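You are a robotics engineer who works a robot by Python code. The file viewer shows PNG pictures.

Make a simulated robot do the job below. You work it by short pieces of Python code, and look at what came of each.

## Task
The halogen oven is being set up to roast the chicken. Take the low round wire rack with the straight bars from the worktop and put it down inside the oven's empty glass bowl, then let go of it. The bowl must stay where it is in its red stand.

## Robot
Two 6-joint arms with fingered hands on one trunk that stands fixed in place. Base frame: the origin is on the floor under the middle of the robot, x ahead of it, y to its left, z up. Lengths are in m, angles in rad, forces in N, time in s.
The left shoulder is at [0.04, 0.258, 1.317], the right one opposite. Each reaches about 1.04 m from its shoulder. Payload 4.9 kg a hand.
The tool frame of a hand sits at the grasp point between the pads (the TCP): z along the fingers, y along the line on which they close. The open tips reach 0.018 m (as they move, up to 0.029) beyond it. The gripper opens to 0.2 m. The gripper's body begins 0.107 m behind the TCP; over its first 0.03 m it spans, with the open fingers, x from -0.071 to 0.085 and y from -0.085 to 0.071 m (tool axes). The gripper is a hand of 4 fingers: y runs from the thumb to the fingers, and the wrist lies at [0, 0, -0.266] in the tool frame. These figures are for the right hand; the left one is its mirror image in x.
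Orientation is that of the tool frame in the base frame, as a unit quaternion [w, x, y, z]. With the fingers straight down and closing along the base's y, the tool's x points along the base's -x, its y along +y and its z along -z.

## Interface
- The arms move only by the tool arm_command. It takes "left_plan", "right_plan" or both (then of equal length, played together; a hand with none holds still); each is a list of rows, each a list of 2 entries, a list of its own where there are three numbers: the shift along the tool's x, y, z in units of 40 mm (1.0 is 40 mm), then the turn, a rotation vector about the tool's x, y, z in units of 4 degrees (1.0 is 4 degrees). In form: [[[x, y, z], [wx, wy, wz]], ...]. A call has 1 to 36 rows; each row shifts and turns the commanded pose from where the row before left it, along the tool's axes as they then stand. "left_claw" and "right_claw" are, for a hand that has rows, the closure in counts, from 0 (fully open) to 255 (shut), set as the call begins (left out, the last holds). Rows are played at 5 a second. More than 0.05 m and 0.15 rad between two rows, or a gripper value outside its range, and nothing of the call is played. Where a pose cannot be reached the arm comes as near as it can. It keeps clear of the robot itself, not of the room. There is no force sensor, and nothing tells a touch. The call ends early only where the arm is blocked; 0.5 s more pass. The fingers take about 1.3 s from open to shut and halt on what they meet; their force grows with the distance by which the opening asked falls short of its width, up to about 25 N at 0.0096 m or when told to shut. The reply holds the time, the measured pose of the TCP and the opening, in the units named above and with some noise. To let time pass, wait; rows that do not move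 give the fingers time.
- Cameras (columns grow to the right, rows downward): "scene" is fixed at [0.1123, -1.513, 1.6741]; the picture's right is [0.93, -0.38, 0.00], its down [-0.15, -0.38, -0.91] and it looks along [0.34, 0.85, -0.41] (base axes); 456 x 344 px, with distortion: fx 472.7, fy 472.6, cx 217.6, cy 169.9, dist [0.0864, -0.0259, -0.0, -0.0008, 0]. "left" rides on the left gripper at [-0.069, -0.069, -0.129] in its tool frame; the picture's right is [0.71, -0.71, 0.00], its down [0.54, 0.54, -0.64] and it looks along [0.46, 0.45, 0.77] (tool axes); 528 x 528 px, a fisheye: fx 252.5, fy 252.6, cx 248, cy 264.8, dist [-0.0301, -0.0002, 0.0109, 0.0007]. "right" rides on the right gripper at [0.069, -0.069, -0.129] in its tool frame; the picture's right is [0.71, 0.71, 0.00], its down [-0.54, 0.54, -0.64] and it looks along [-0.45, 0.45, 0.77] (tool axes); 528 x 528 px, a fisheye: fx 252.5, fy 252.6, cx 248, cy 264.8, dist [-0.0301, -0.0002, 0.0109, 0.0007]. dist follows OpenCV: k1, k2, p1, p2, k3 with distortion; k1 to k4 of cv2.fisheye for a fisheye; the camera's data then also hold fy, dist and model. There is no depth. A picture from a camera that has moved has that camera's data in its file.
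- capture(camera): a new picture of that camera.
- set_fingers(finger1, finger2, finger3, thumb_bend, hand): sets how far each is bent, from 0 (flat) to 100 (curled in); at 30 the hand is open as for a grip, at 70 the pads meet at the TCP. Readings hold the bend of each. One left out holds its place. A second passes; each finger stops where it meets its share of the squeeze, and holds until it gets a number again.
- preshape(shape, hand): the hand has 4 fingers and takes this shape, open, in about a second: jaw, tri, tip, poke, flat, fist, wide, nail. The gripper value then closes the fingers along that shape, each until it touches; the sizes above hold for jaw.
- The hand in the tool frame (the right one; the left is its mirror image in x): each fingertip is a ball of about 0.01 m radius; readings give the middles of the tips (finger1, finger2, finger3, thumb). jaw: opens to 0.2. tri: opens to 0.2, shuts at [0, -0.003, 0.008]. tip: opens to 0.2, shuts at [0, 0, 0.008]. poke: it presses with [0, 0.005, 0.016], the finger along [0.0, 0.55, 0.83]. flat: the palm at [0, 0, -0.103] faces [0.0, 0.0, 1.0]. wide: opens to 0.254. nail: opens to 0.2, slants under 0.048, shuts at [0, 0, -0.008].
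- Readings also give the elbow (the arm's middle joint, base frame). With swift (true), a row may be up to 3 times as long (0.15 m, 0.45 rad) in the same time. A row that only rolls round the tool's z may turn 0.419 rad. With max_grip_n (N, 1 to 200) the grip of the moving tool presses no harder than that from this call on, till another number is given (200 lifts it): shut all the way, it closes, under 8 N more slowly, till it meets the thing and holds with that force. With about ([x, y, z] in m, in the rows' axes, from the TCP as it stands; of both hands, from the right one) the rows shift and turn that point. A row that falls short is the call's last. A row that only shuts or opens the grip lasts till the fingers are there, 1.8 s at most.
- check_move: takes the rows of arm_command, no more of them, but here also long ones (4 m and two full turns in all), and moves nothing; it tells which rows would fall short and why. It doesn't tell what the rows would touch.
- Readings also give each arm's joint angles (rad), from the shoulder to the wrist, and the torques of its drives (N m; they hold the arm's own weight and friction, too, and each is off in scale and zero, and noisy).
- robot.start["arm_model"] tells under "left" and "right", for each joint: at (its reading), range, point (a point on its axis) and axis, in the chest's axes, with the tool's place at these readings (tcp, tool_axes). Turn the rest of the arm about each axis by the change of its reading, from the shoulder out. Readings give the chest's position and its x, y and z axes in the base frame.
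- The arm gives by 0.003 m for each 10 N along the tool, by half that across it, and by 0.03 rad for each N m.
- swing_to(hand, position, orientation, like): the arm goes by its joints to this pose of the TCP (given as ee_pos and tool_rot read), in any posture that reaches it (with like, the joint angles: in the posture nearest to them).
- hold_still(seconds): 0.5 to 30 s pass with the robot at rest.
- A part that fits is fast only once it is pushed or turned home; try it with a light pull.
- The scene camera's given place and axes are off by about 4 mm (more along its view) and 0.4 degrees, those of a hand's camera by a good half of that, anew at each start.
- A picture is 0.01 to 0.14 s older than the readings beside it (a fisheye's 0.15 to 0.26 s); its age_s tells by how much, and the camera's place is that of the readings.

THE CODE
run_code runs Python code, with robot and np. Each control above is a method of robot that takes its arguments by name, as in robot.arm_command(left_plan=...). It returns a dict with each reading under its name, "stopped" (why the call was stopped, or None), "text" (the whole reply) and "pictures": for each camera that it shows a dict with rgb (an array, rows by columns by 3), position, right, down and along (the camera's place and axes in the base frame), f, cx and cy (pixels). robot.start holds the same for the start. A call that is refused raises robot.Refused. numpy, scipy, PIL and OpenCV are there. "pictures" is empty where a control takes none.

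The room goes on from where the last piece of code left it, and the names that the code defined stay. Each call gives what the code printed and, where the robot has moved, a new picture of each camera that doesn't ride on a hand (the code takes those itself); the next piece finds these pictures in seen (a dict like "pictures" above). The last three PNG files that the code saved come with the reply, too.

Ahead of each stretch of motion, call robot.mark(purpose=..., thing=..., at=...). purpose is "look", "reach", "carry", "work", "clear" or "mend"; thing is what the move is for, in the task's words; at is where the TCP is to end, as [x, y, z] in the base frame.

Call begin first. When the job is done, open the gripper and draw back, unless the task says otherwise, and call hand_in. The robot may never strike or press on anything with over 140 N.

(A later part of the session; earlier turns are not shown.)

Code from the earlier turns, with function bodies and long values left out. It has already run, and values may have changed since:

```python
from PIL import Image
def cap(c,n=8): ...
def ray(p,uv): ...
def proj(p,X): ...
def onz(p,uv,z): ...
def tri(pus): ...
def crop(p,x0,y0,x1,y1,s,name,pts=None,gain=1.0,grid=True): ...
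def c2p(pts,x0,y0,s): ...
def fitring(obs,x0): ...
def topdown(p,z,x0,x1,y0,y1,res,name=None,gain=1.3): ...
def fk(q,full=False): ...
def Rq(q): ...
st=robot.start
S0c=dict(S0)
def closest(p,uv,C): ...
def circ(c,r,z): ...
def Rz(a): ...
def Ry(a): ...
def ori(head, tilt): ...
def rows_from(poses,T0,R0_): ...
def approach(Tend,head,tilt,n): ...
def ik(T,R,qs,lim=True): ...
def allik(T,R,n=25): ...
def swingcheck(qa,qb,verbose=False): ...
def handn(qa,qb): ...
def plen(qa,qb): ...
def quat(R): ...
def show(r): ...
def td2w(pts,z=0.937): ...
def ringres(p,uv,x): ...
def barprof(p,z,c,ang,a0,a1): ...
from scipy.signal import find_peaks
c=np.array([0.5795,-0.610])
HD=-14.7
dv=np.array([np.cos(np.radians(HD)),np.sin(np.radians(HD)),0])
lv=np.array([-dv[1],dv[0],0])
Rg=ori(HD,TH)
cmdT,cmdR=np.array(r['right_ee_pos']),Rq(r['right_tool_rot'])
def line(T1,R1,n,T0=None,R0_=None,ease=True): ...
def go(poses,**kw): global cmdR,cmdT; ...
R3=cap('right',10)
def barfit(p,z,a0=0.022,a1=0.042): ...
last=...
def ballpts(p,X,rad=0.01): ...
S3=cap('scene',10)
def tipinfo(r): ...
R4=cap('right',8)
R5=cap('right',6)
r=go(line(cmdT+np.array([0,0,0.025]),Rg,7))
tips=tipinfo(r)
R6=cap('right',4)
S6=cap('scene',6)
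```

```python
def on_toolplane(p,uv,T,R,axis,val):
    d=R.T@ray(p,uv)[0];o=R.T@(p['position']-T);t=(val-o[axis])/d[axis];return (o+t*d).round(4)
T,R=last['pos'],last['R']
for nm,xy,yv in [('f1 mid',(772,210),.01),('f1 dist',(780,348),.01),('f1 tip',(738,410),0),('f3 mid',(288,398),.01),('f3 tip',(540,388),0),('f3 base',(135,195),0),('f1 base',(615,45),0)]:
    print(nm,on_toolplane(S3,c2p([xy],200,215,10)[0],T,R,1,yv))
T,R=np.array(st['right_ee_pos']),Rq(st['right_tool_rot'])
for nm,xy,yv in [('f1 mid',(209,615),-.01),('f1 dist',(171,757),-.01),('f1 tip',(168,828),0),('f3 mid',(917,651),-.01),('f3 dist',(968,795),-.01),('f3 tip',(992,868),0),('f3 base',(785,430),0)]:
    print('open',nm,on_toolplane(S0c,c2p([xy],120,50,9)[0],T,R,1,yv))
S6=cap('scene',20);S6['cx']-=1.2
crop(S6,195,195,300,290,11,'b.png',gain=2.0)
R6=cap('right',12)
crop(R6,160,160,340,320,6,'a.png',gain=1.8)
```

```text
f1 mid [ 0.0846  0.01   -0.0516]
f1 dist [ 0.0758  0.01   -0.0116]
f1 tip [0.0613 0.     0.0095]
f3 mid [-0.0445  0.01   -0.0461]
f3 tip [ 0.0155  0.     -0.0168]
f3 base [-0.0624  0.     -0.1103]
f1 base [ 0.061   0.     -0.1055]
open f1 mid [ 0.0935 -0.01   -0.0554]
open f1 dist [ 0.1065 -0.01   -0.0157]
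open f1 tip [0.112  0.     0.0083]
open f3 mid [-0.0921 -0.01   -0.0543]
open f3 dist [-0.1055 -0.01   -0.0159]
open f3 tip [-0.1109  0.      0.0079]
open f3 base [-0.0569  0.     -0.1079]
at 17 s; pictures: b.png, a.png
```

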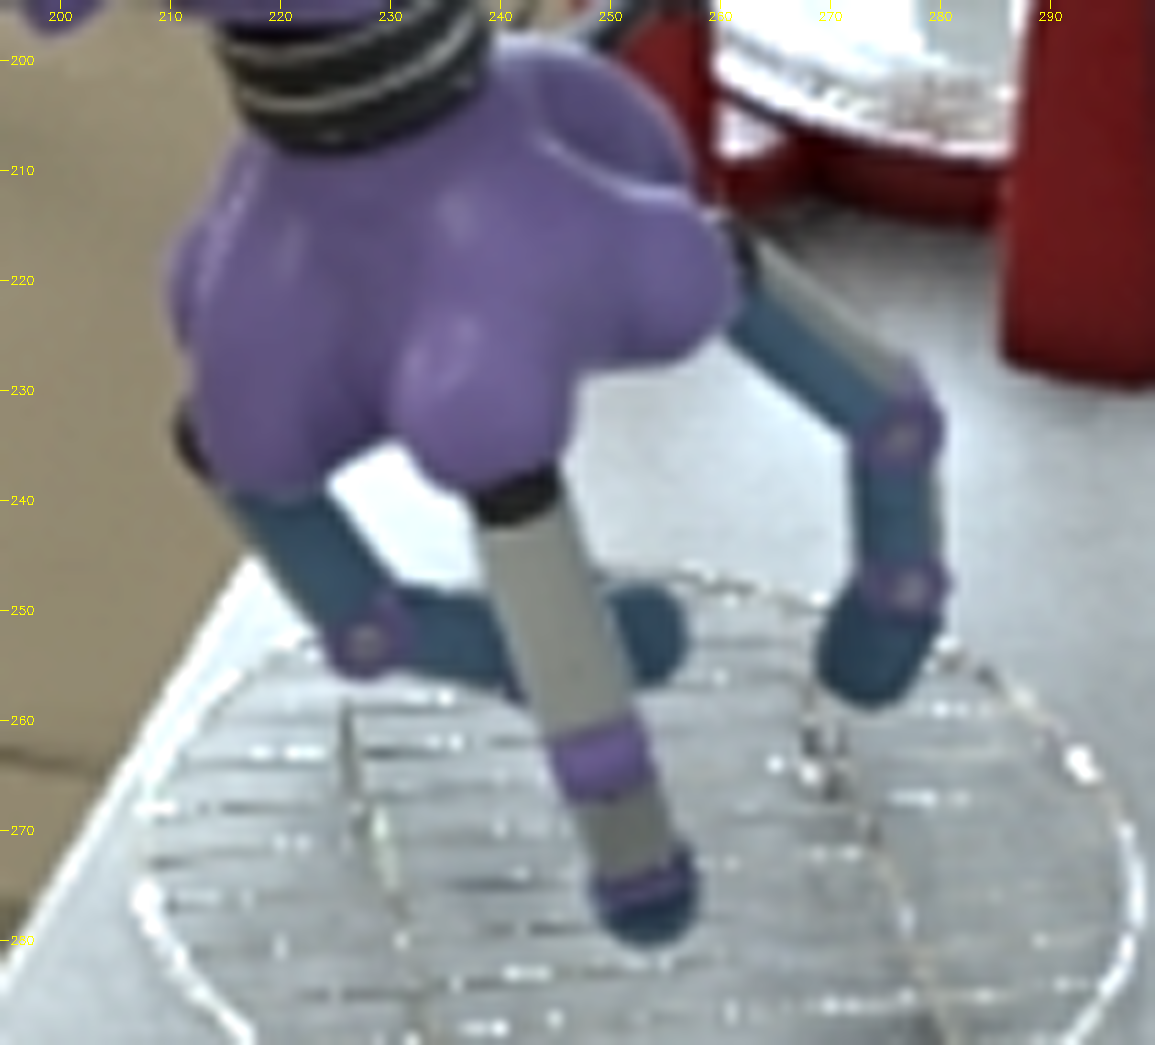

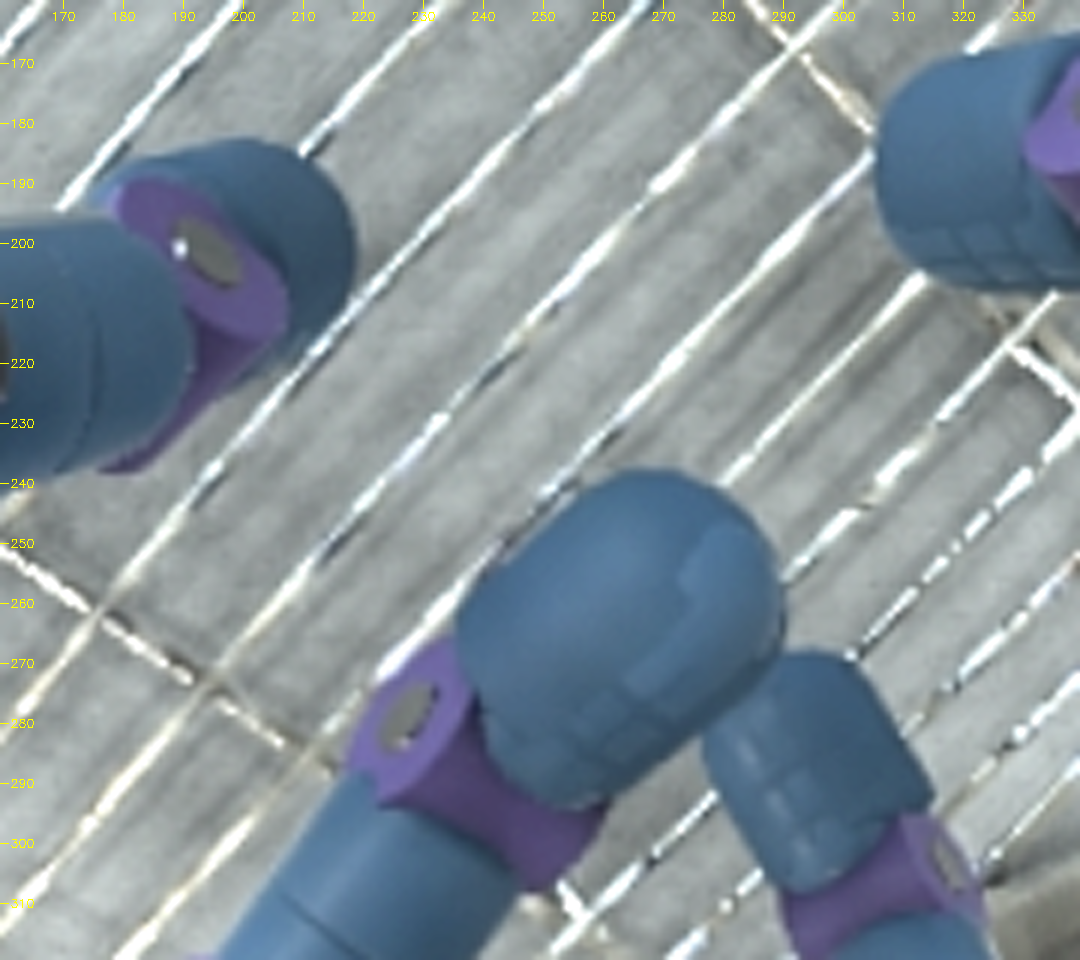

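```python
robot.mark(purpose='mend',thing='low round wire rack',at=[0.574,-0.609,0.95])
r=go(line(cmdT+np.array([0,0,0.04]),ori(HD,10),5))
r=robot.preshape(shape='nail',hand='right');show(r)
r=go([(cmdT,cmdR)],right_claw=205);tips=tipinfo(r)
R7=cap('right',10);Image.fromarray(R7['rgb']).resize((1056,1056),Image.BICUBIC).save('a.png')
crop(R7,170,170,330,310,7,'b.png',gain=1.5,pts=[((255,0,0),ballpts(R7,t)) for t in tips])
S7=cap('scene',10);S7['cx']-=1.2
crop(S7,180,180,320,305,8,'c.png',gain=1.8)
```

```text
t 18.2 stopped None pos [0.5712, -0.6086, 1.0148] rot [0.009, 0.988, -0.128, 0.086] gap 0.0587 fingers bend [50.0, 55.0, 85.0, 60.0]
 tips [[0.061, 0.0005, 0.0081], [-0.0024, 0.0457, 0.011], [0.0171, 0.0002, -0.021], [0.0004, -0.0432, 0.0121]]
 q [0.415, 0.97, 0.0, 1.553, 1.749, -2.272, 2.623] tau [20.77, 18.39, -0.14, 6.94, -0.14, 0.08, -0.05]
 err [-0.0001 -0.0014  0.0012] [ 0.26  0.02 -0.04]
t 19.1 stopped None pos [0.5712, -0.6084, 1.0147] rot [0.009, 0.988, -0.128, 0.086] gap 0.1902 nail bend [0.0, 31.0, 0.0, 32.0]
 tips [[0.1413, -0.0002, -0.0096], [0.0, 0.108, 0.009], [-0.1397, 0.0005, -0.0083], [0.0, -0.1073, 0.0086]]
 q [0.414, 0.97, 0.0, 1.555, 1.749, -2.272, 2.625] tau [20.59, 18.85, -0.19, 6.86, -0.09, 0.11, -0.08]
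t 22.9 stopped None pos [0.5712, -0.6085, 1.0147] rot [0.009, 0.988, -0.128, 0.086] gap 0.0399 nail bend [0.0, 68.0, 0.0, 57.0]
 tips [[0.1428, 0.0, -0.0096], [-0.0003, 0.0294, -0.0073], [-0.1432, -0.0002, -0.0106], [-0.0001, -0.0301, -0.0081]]
 q [0.414, 0.97, 0.0, 1.555, 1.749, -2.272, 2.625] tau [20.22, 18.72, -0.09, 6.92, -0.07, 0.1, -0.03]
 err [-0.0001 -0.0013  0.0011] [ 0.26  0.02 -0.04]
   f1 0.1306 -0.0009 1.0488
   f2 -0.01 -0.0301 1.0217
   f3 -0.1513 -0.0003 1.0005
   th -0.0099 0.0294 1.0228
at 23 s; pictures: scene, a.png, b.png, c.png
```

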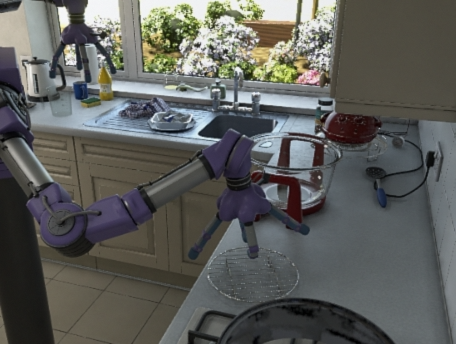

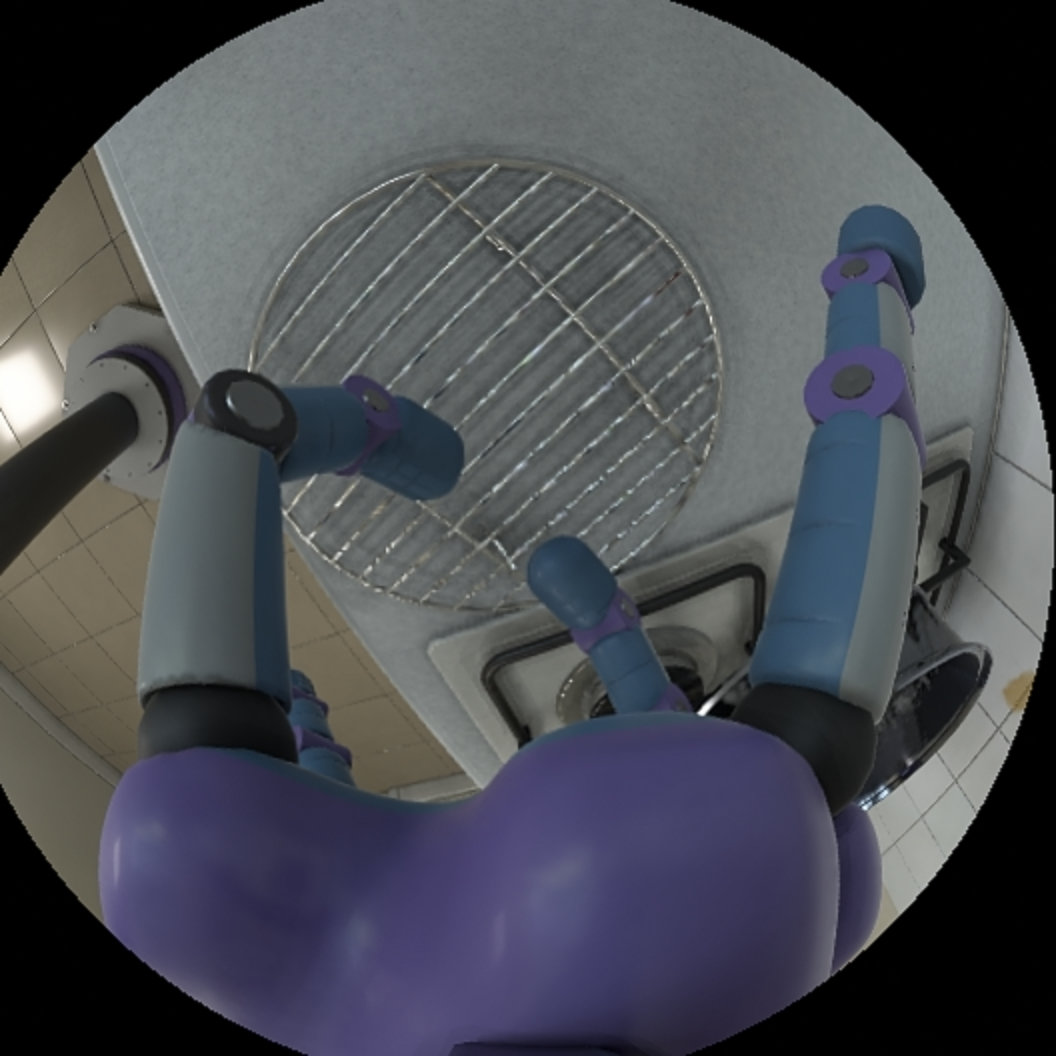

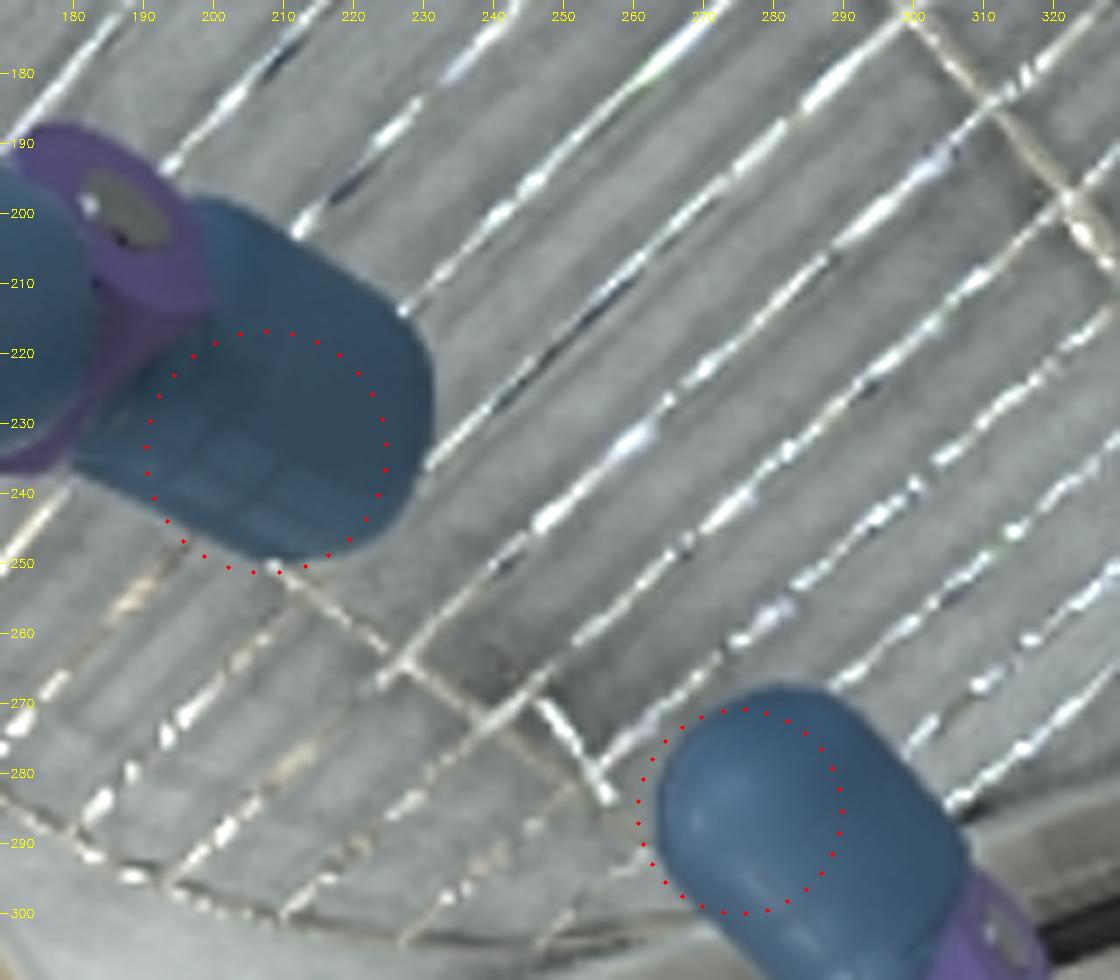

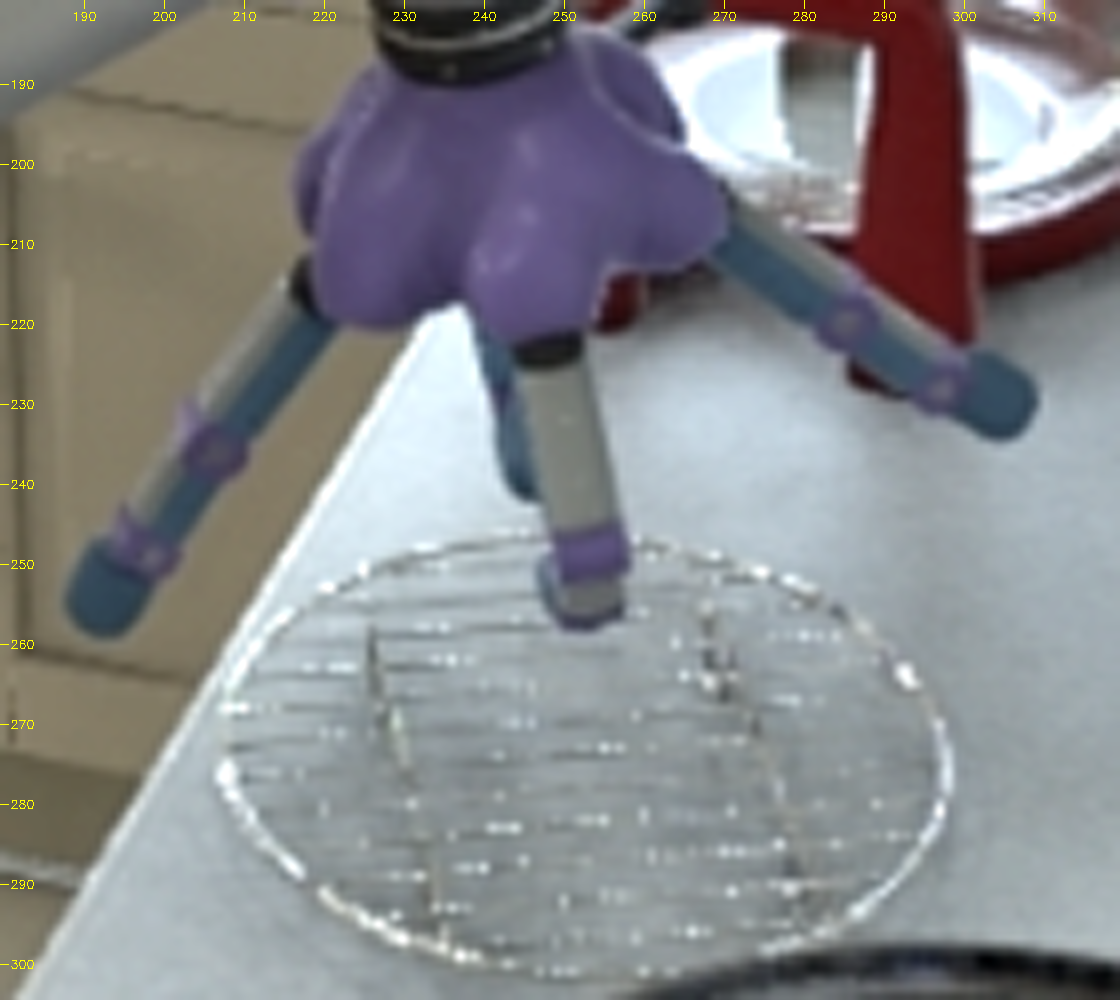

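```python
T7,Rr7=np.array(r['right_ee_pos']),Rq(r['right_tool_rot'])
def camtool(p,T,R): return (R.T@(p['position']-T)).round(4),(R.T@p['right']).round(3),(R.T@p['down']).round(3),(R.T@p['along']).round(3)
print(camtool(R7,T7,Rr7));print(camtool(R3,last['pos'],last['R']))
for nm,uv in [('th mid',(128,202)),('th dist',(187.5,199.8))]:
    for xv in (0.008,0.011): print(nm,on_toolplane(R7,uv,T7,Rr7,0,xv))
for nm,uv in [('f2 dist',(312.5,303))]:
    for xv in (0.008,0.011): print(nm,on_toolplane(R7,uv,T7,Rr7,0,xv))
def barfit2(p,z,c,ang,a0,a1):
    b,g=barprof(p,z,c,ang,a0,a1);pk,_=find_peaks(g,prominence=18);bb=b[pk]
    k=np.round((bb-0.009)/0.018);ok=(np.abs(bb-0.009-k*0.018)<0.006)&(np.abs(bb)<0.105)
    A=np.polyfit(k[ok]+0.5,bb[ok],1);return A.round(5),int(ok.sum()),np.std(bb[ok]-np.polyval(A,k[ok]+.5)).round(5)
for a0,a1 in [(-0.04,-0.025),(-0.01,0.005),(0.025,0.04),(0.065,0.075)]: print(a0,barfit2(R7,0.937,c,-15,a0,a1))
topdown(R7,0.937,0.44,0.73,-0.75,-0.46,0.0003,'b.png',gain=1.1)
```

```text
(array([ 0.072 , -0.0692, -0.1294]), array([ 0.707,  0.707, -0.   ]), array([-0.542,  0.542, -0.643]), array([-0.454,  0.454,  0.766]))
(array([ 0.0701, -0.0704, -0.1296]), array([0.708, 0.707, 0.002]), array([-0.539,  0.541, -0.645]), array([-0.456,  0.455,  0.764]))
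th mid [ 0.008  -0.0761 -0.0404]
th mid [ 0.011  -0.0758 -0.0446]
th dist [ 0.008  -0.052  -0.0056]
th dist [ 0.011  -0.0528 -0.0114]
f2 dist [ 0.008   0.0626 -0.0085]
f2 dist [ 0.011   0.0564 -0.0142]
-0.04 (array([ 0.01805, -0.00497]), 6, np.float64(0.00015))
-0.01 (array([ 0.01805, -0.00433]), 13, np.float64(0.00255))
0.025 (array([ 0.018  , -0.00462]), 13, np.float64(0.00271))
0.065 (array([ 0.01773, -0.0052 ]), 10, np.float64(0.00134))
at 23 s; pictures: b.png
```

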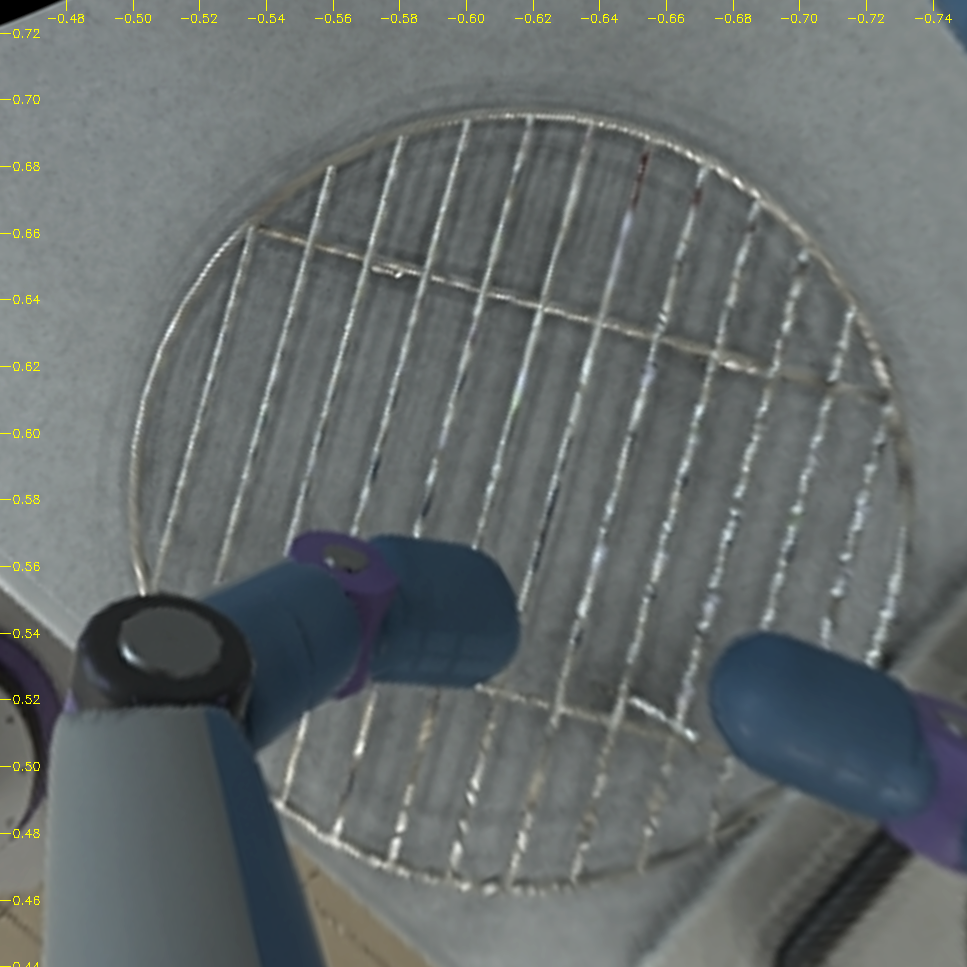

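```python
OFF=np.array([0.0004,-0.0016,0.0008])   # true TCP minus my book-kept command
HD=-15.1
dv=np.array([np.cos(np.radians(HD)),np.sin(np.radians(HD)),0]);lv=np.array([-dv[1],dv[0],0])
Rg=ori(HD+0.2,10)
Pp=np.array([c[0],c[1],0.937+0.0095])-0.032*dv-0.0035*lv   # middle of the two ball centres
Tg=Pp+0.0077*Rg[:,2]-OFF;print(Tg)
r=go(line(Tg+[0,0,0.05],Rg,5),right_claw=218,max_grip_n=12);tips=tipinfo(r)
r=robot.set_fingers(finger3=95,hand='right');show(r)
r=go(line(Tg+[0,0,0.045],Rg,4));tips=tipinfo(r)
R8=cap('right',10)
crop(R8,150,150,350,330,6,'b.png',gain=1.5,pts=[((255,0,0),ballpts(R8,t)) for t in tips])
S8=cap('scene',10);S8['cx']-=1.2
crop(S8,180,180,320,305,8,'c.png',gain=1.8)
```

```text
[ 0.54858524 -0.60378682  0.93811698]
t 24.3 stopped None pos [0.5496, -0.606, 0.9887] rot [0.01, 0.988, -0.128, 0.087] gap 0.0291 nail bend [0.0, 70.0, 0.0, 59.0]
 tips [[0.1466, -0.0006, -0.0131], [-0.0003, 0.0234, -0.0079], [-0.1456, 0.0001, -0.0129], [0.0002, -0.0237, -0.0082]]
 q [0.265, 1.066, 0.0, 1.623, 1.742, -2.091, 2.58] tau [18.77, 20.16, -0.23, 6.0, 0.02, 0.09, -0.07]
 err [ 0.001  -0.0022  0.0006] [ 0.13 -0.08  0.15]
   f1 0.1122 -0.0026 1.0272
   f2 -0.0314 -0.0274 0.9964
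   f3 -0.1755 -0.0049 0.976
   th -0.0313 0.0197 0.9969
t 25.6 stopped None pos [0.5496, -0.606, 0.9888] rot [0.009, 0.988, -0.128, 0.086] gap 0.1334 fingers bend [0.0, 70.0, 19.0, 59.0]
 tips [[0.1466, -0.0006, -0.0131], [-0.0003, 0.0234, -0.0079], [-0.1268, 0.0, 0.0007], [0.0002, -0.0237, -0.0082]]
 q [0.265, 1.066, 0.0, 1.621, 1.744, -2.093, 2.578] tau [18.47, 19.83, 0.24, 5.88, -0.06, 0.15, -0.04]
t 26.9 stopped None pos [0.5495, -0.6054, 0.984] rot [0.009, 0.988, -0.128, 0.086] gap 0.1334 fingers bend [0.0, 70.0, 35.0, 59.0]
 tips [[0.1466, -0.0006, -0.0131], [-0.0003, 0.0234, -0.0079], [-0.0961, -0.0008, 0.0116], [0.0002, -0.0237, -0.0082]]
 q [0.255, 1.066, 0.0, 1.623, 1.735, -2.077, 2.573] tau [18.04, 20.46, -0.14, 6.11, 0.02, 0.19, -0.03]
 err [ 0.0009 -0.0016  0.0009] [0.26 0.02 0.16]
   f1 0.112 -0.002 1.0222
   f2 -0.0317 -0.0268 0.9916
   f3 -0.1228 -0.003 0.956
   th -0.0315 0.0203 0.9922
at 27 s; pictures: scene, b.png, c.png
```

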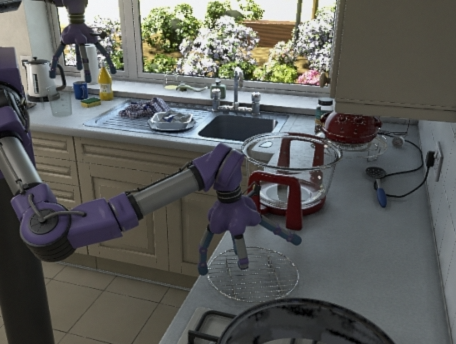

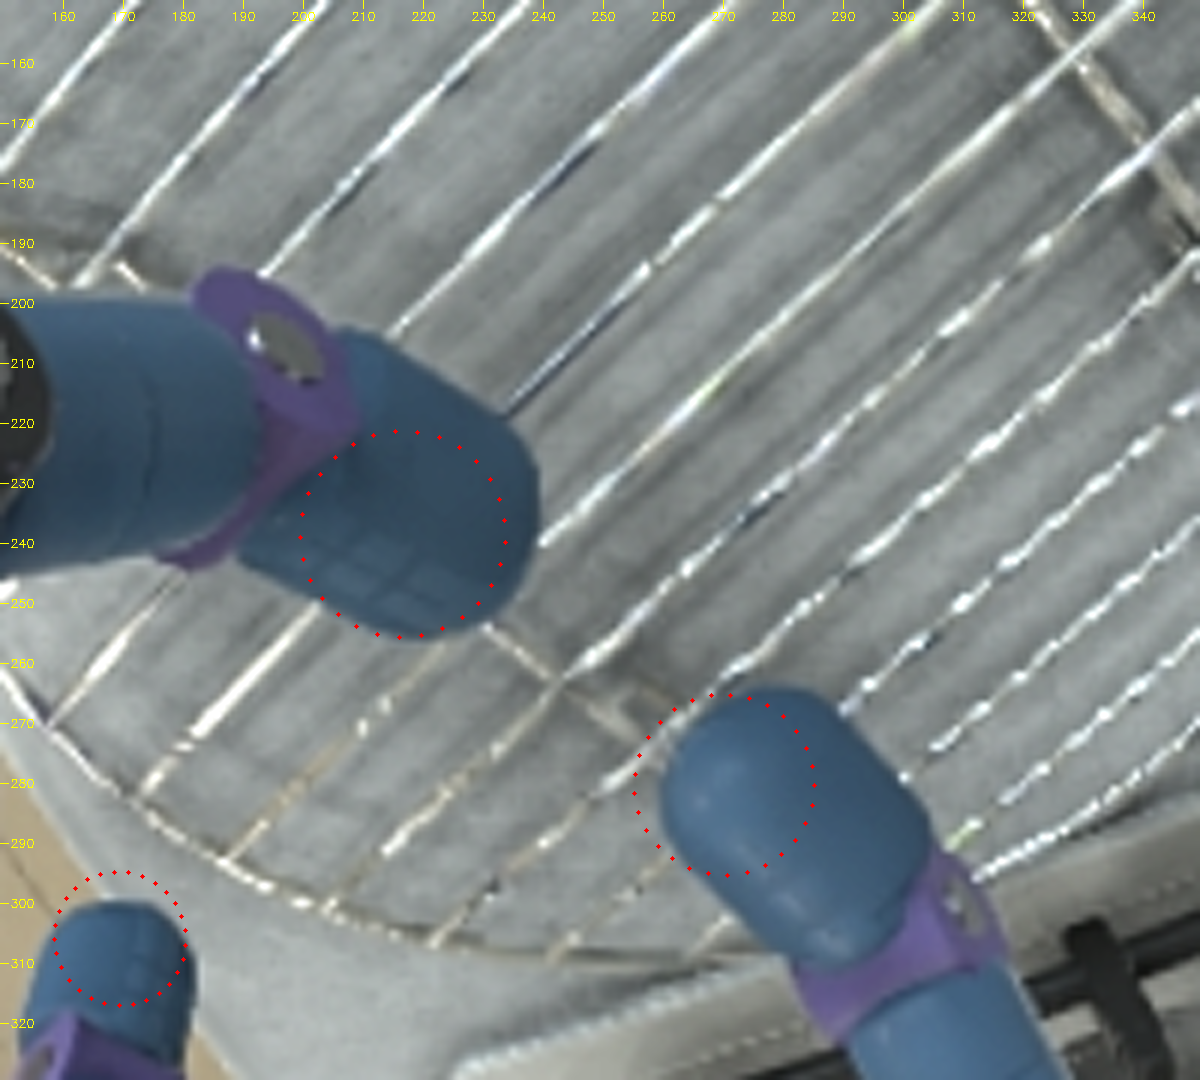

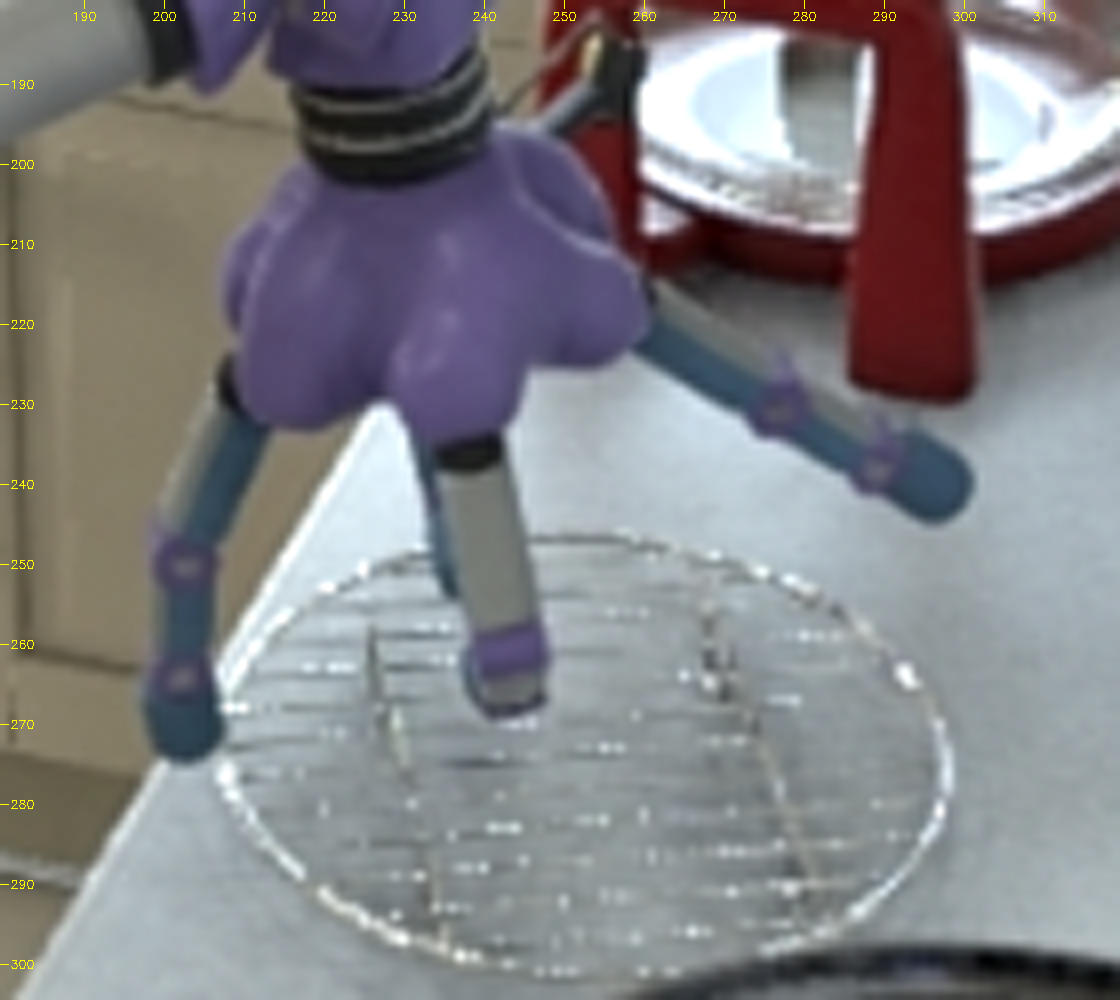

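```python
r=robot.hold_still(seconds=2.0);show(r)
if r['right_bend'][2]<90:
    r=robot.hold_still(seconds=2.0);show(r)
tips=tipinfo(r)
R8=cap('right',10)
crop(R8,150,150,350,330,6,'b.png',gain=1.5,pts=[((255,0,0),ballpts(R8,t)) for t in tips])
```

```text
t 28.9 stopped None pos [0.5495, -0.6054, 0.9841] rot [0.009, 0.988, -0.128, 0.086] gap 0.1334 fingers bend [0.0, 70.0, 53.0, 59.0]
 tips [[0.1466, -0.0006, -0.0131], [-0.0003, 0.0234, -0.0079], [-0.0476, 0.0004, 0.0136], [0.0002, -0.0237, -0.0082]]
 q [0.255, 1.066, 0.0, 1.623, 1.735, -2.077, 2.573] tau [18.29, 20.25, -0.2, 6.08, -0.13, 0.15, -0.05]
t 30.9 stopped None pos [0.5495, -0.6054, 0.9841] rot [0.009, 0.988, -0.128, 0.086] gap 0.1334 fingers bend [0.0, 70.0, 75.0, 57.0]
 tips [[0.1466, -0.0006, -0.0131], [-0.0003, 0.0234, -0.0079], [-0.0044, -0.0005, -0.005], [0.0002, -0.0237, -0.0082]]
 q [0.255, 1.066, 0.0, 1.623, 1.735, -2.077, 2.573] tau [18.43, 20.34, -0.37, 6.0, -0.06, 0.2, -0.05]
   f1 0.112 -0.002 1.0223
   f2 -0.0317 -0.0268 0.9917
   f3 -0.0354 -0.0029 0.9883
   th -0.0315 0.0203 0.9923
at 31 s; pictures: scene, b.png
```

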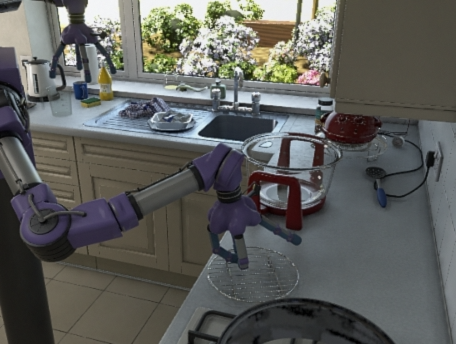

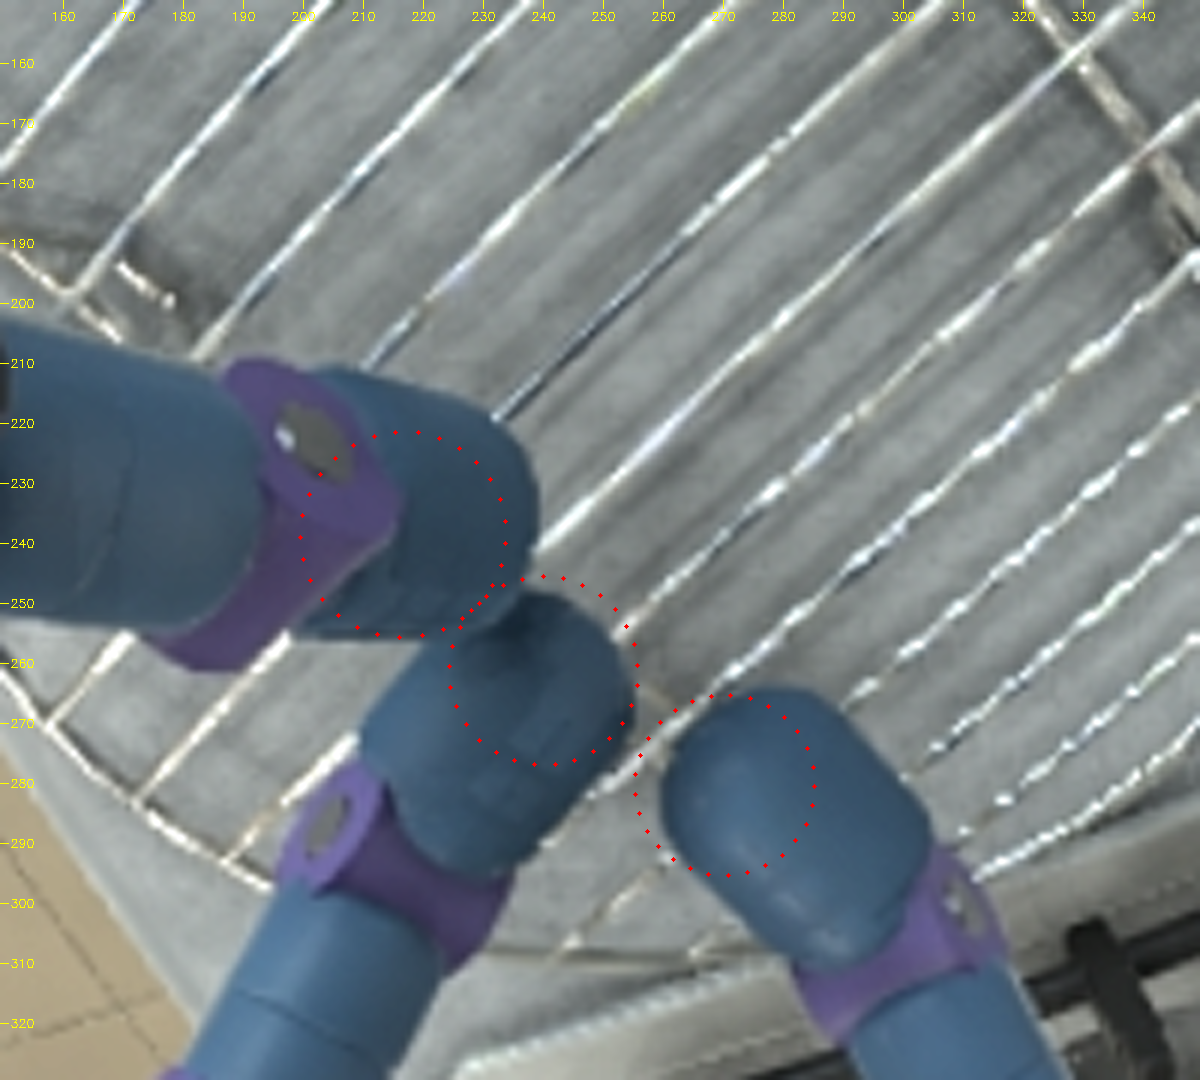

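```python
Image.fromarray(R8['rgb']).resize((1056,1056),Image.BICUBIC).save('a.png')
r=robot.hold_still(seconds=2.0);show(r)
tips=tipinfo(r)
R9=cap('right',10)
Image.fromarray(R9['rgb']).resize((1056,1056),Image.BICUBIC).save('b.png')
S8=cap('scene',10);S8['cx']-=1.2
crop(S8,180,180,320,305,8,'c.png',gain=1.8)
```

```text
t 32.9 stopped None pos [0.5495, -0.6054, 0.9841] rot [0.009, 0.988, -0.128, 0.086] gap 0.1334 fingers bend [0.0, 70.0, 92.0, 57.0]
 tips [[0.1466, -0.0006, -0.0131], [-0.0003, 0.0234, -0.0079], [0.0236, 0.0002, -0.0364], [0.0002, -0.0237, -0.0082]]
 q [0.255, 1.066, 0.0, 1.623, 1.735, -2.077, 2.573] tau [18.48, 20.28, -0.05, 5.91, -0.1, 0.14, -0.08]
   f1 0.112 -0.002 1.0223
   f2 -0.0317 -0.0268 0.9917
   f3 -0.0132 -0.0036 1.024
   th -0.0315 0.0203 0.9923
at 33 s; pictures: scene, a.png, b.png, c.png
```

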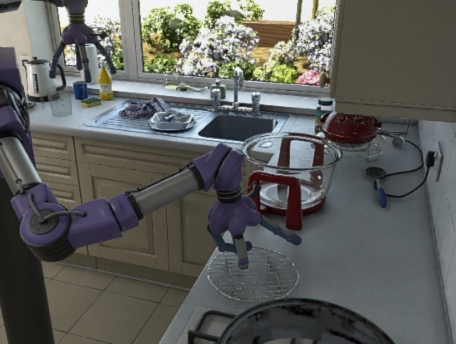

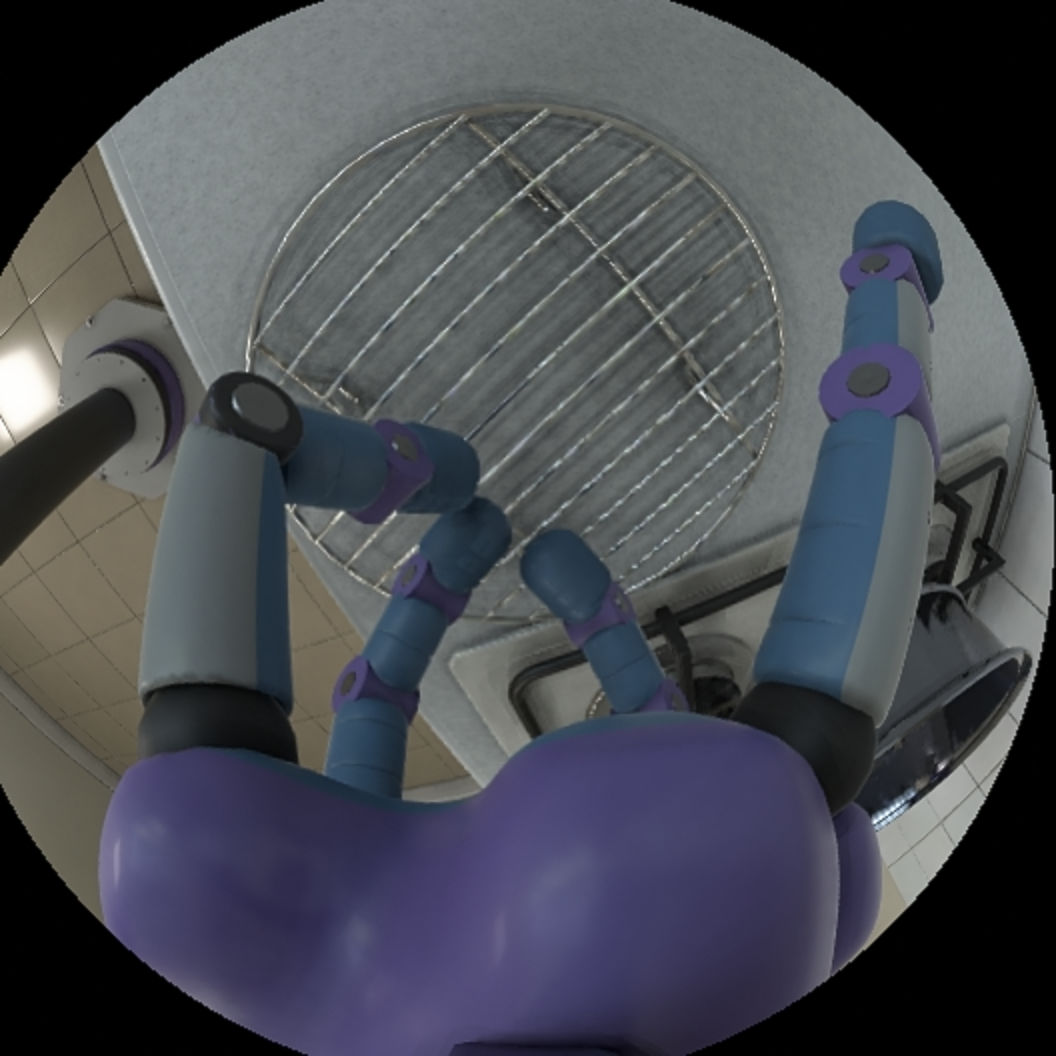

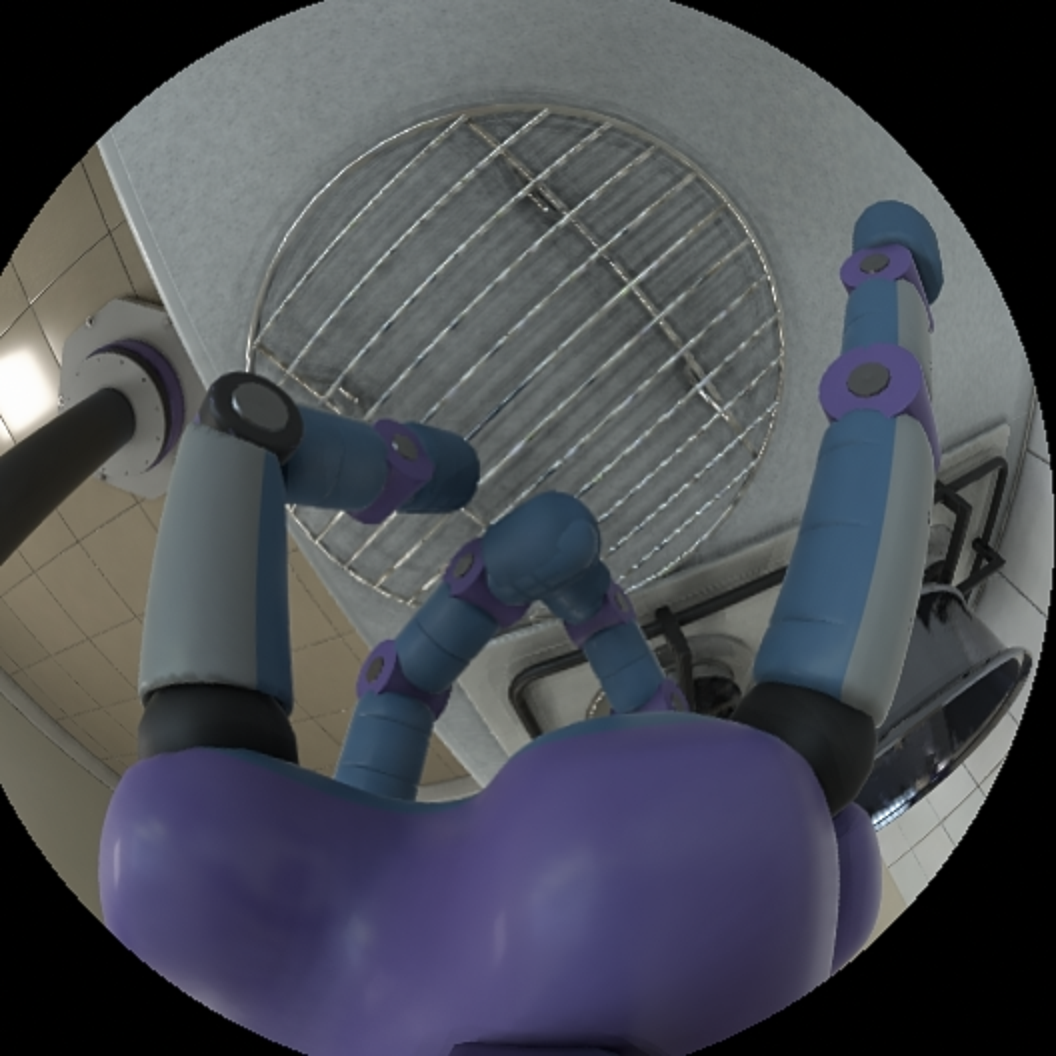

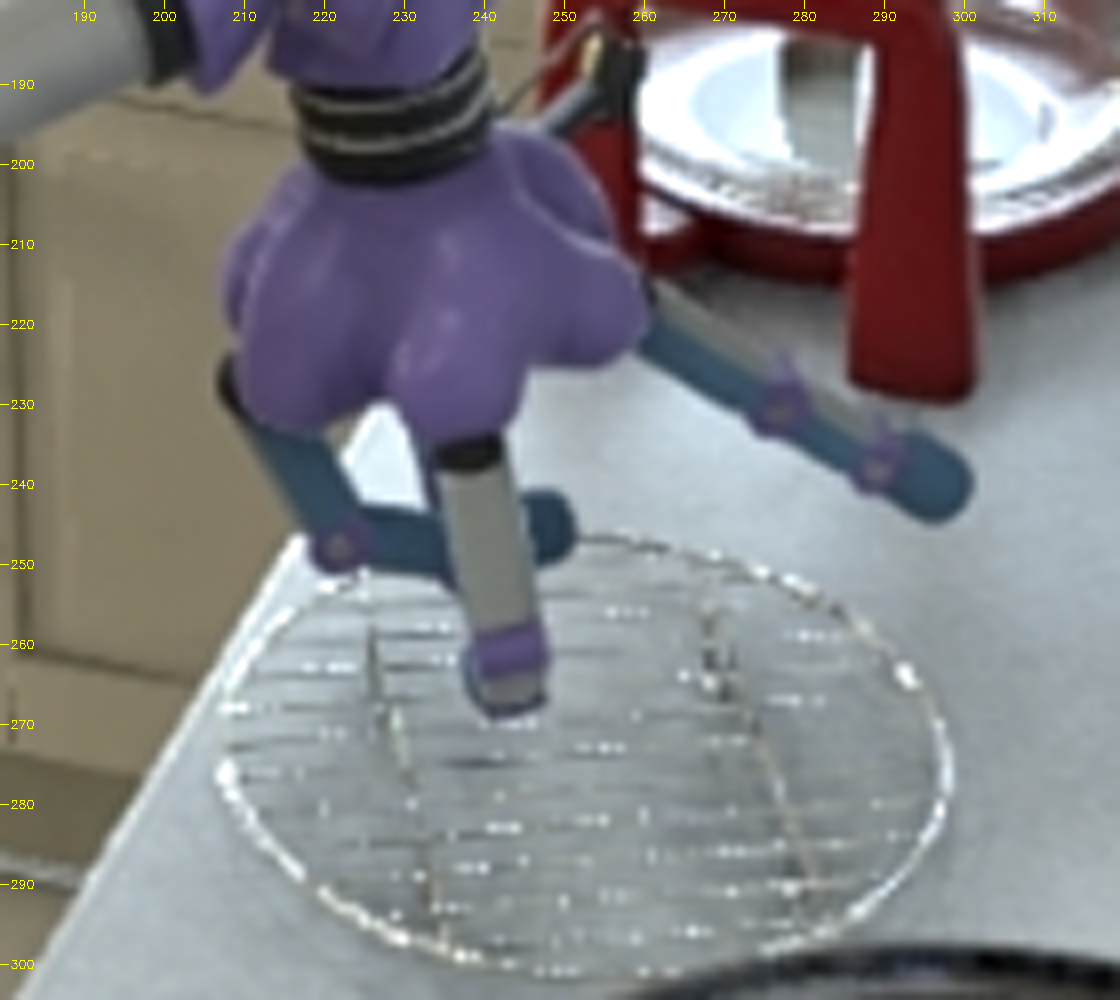

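```python
def nomcam(p):
    q=dict(p);T=cmdT+OFF;R=cmdR
    q['position']=T+R@np.array([0.069,-0.069,-0.129])
    q['right']=R@np.array([0.7071,0.7071,0]);q['down']=R@np.array([-0.5417,0.5417,-0.6428]);q['along']=R@np.array([-0.4545,0.4545,0.766]);return q
R9n=nomcam(R9)
for nm,uv in [('th mid',(130,202)),('th dist',(202,222.5)),('th dist before',(197.5,207.5)),('f2 dist',(309.5,301))]:
    print(nm,on_toolplane(R9n,uv,cmdT+OFF,cmdR,0,0.0095))
for a0,a1 in [(-0.03,-0.015),(0.0,0.015),(0.025,0.04),(0.065,0.075)]: print(a0,barfit2(R9n,0.937,c,-15.1,a0,a1),barfit2(R9,0.937,c,-15.1,a0,a1))
tt_=cmdT+OFF+np.array(r['right_fingertips'])@cmdR.T
crop(R9n,150,150,350,330,6,'b.png',gain=1.5,pts=[((255,0,0),ballpts(R9n,t)) for t in tt_])
```

```text
th mid [ 0.0095 -0.0747 -0.0455]
th dist [ 0.0095 -0.0413 -0.0234]
th dist before [ 0.0095 -0.0463 -0.0138]
f2 dist [ 0.0095  0.0496 -0.0172]
-0.03 (array([ 0.01821, -0.00408]), 13, np.float64(0.00269)) (array([ 0.01813, -0.00493]), 11, np.float64(0.0012))
0.0 (array([ 0.01774, -0.00366]), 15, np.float64(0.00359)) (array([ 0.01794, -0.00364]), 15, np.float64(0.00365))
0.025 (array([ 0.01791, -0.00507]), 13, np.float64(0.00202)) (array([ 0.01789, -0.00482]), 13, np.float64(0.00266))
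0.065 (array([ 0.01835, -0.00422]), 11, np.float64(0.00338)) (array([ 0.01817, -0.00445]), 12, np.float64(0.0033))
at 33 s; pictures: b.png
```

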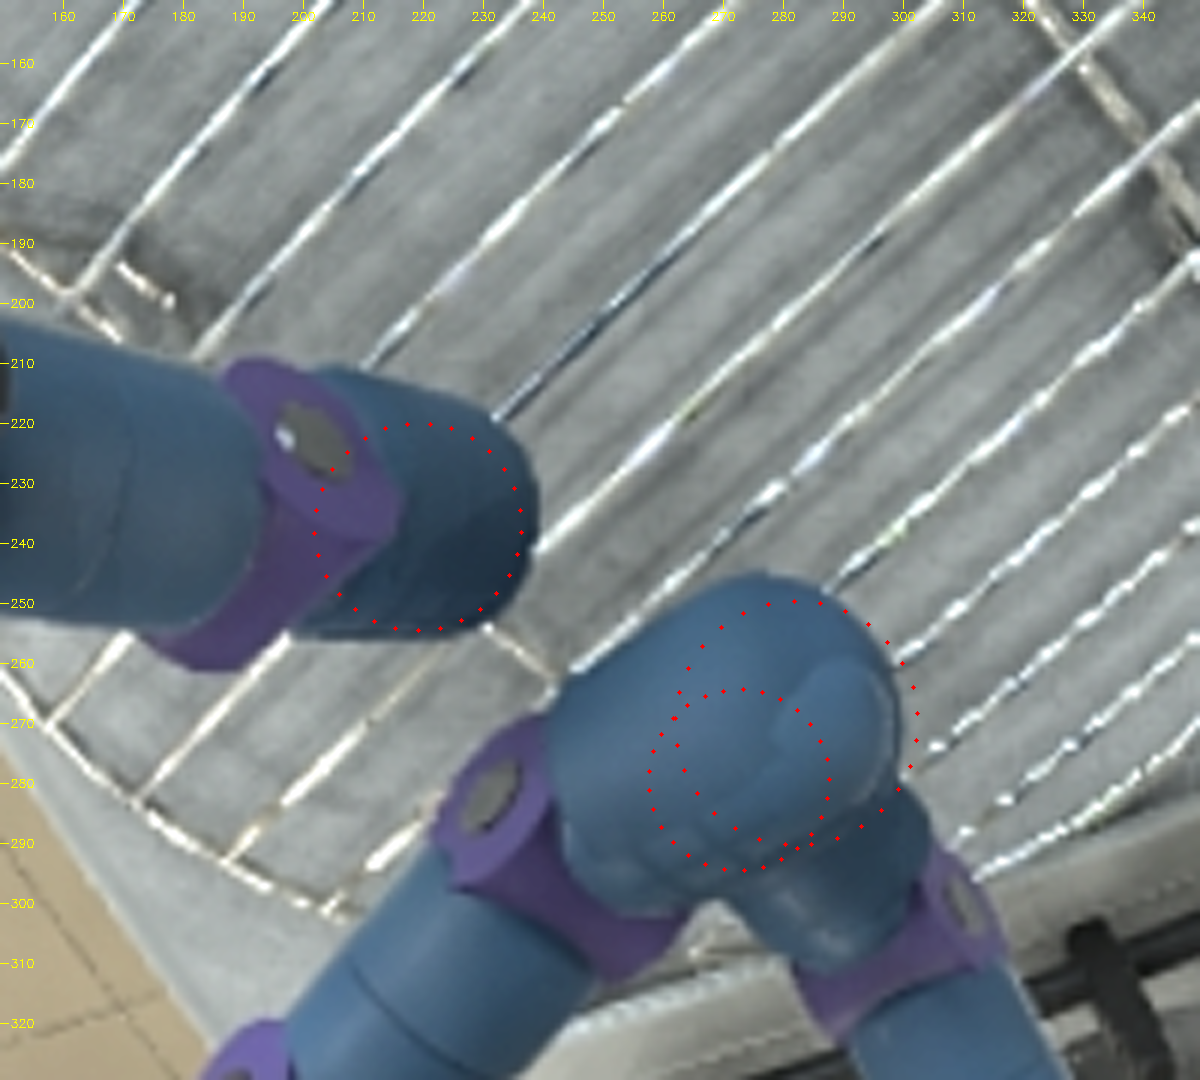

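```python
r=go(line(cmdT+np.array([0,0,-0.0458])-0.0035*lv,Rg,8),max_grip_n=12);tips=tipinfo(r)
R10=cap('right',8);R10n=nomcam(R10)
for a0,a1 in [(0.0,0.015),(0.025,0.04)]: print(a0,barfit2(R10,0.937,c,-15.1,a0,a1))
crop(R10,150,150,350,330,6,'b.png',gain=1.5)
```

```text
t 35.0 stopped None pos [0.5479, -0.6099, 0.94] rot [0.011, 0.988, -0.128, 0.086] gap 0.1334 fingers bend [0.0, 71.0, 95.0, 58.0]
 tips [[0.1466, -0.0006, -0.0131], [-0.0005, 0.0233, -0.0104], [0.0249, -0.0011, -0.0453], [0.0002, -0.0237, -0.0082]]
 q [0.202, 1.025, 0.0, 1.592, 1.632, -1.977, 2.491] tau [15.26, 18.1, 0.14, 5.75, 0.32, 0.47, -0.02]
 err [ 0.0002 -0.0027  0.0027] [0.03 0.05 0.14]
   f1 0.1116 -0.0067 0.9782
   f2 -0.0327 -0.0315 0.9502
   f3 -0.0138 -0.007 0.9889
   th -0.0319 0.0156 0.9481
0.0 (array([ 0.01828, -0.00443]), 13, np.float64(0.00248))
0.025 (array([ 0.01797, -0.00523]), 12, np.float64(0.00018))
at 35 s; pictures: scene, b.png
```

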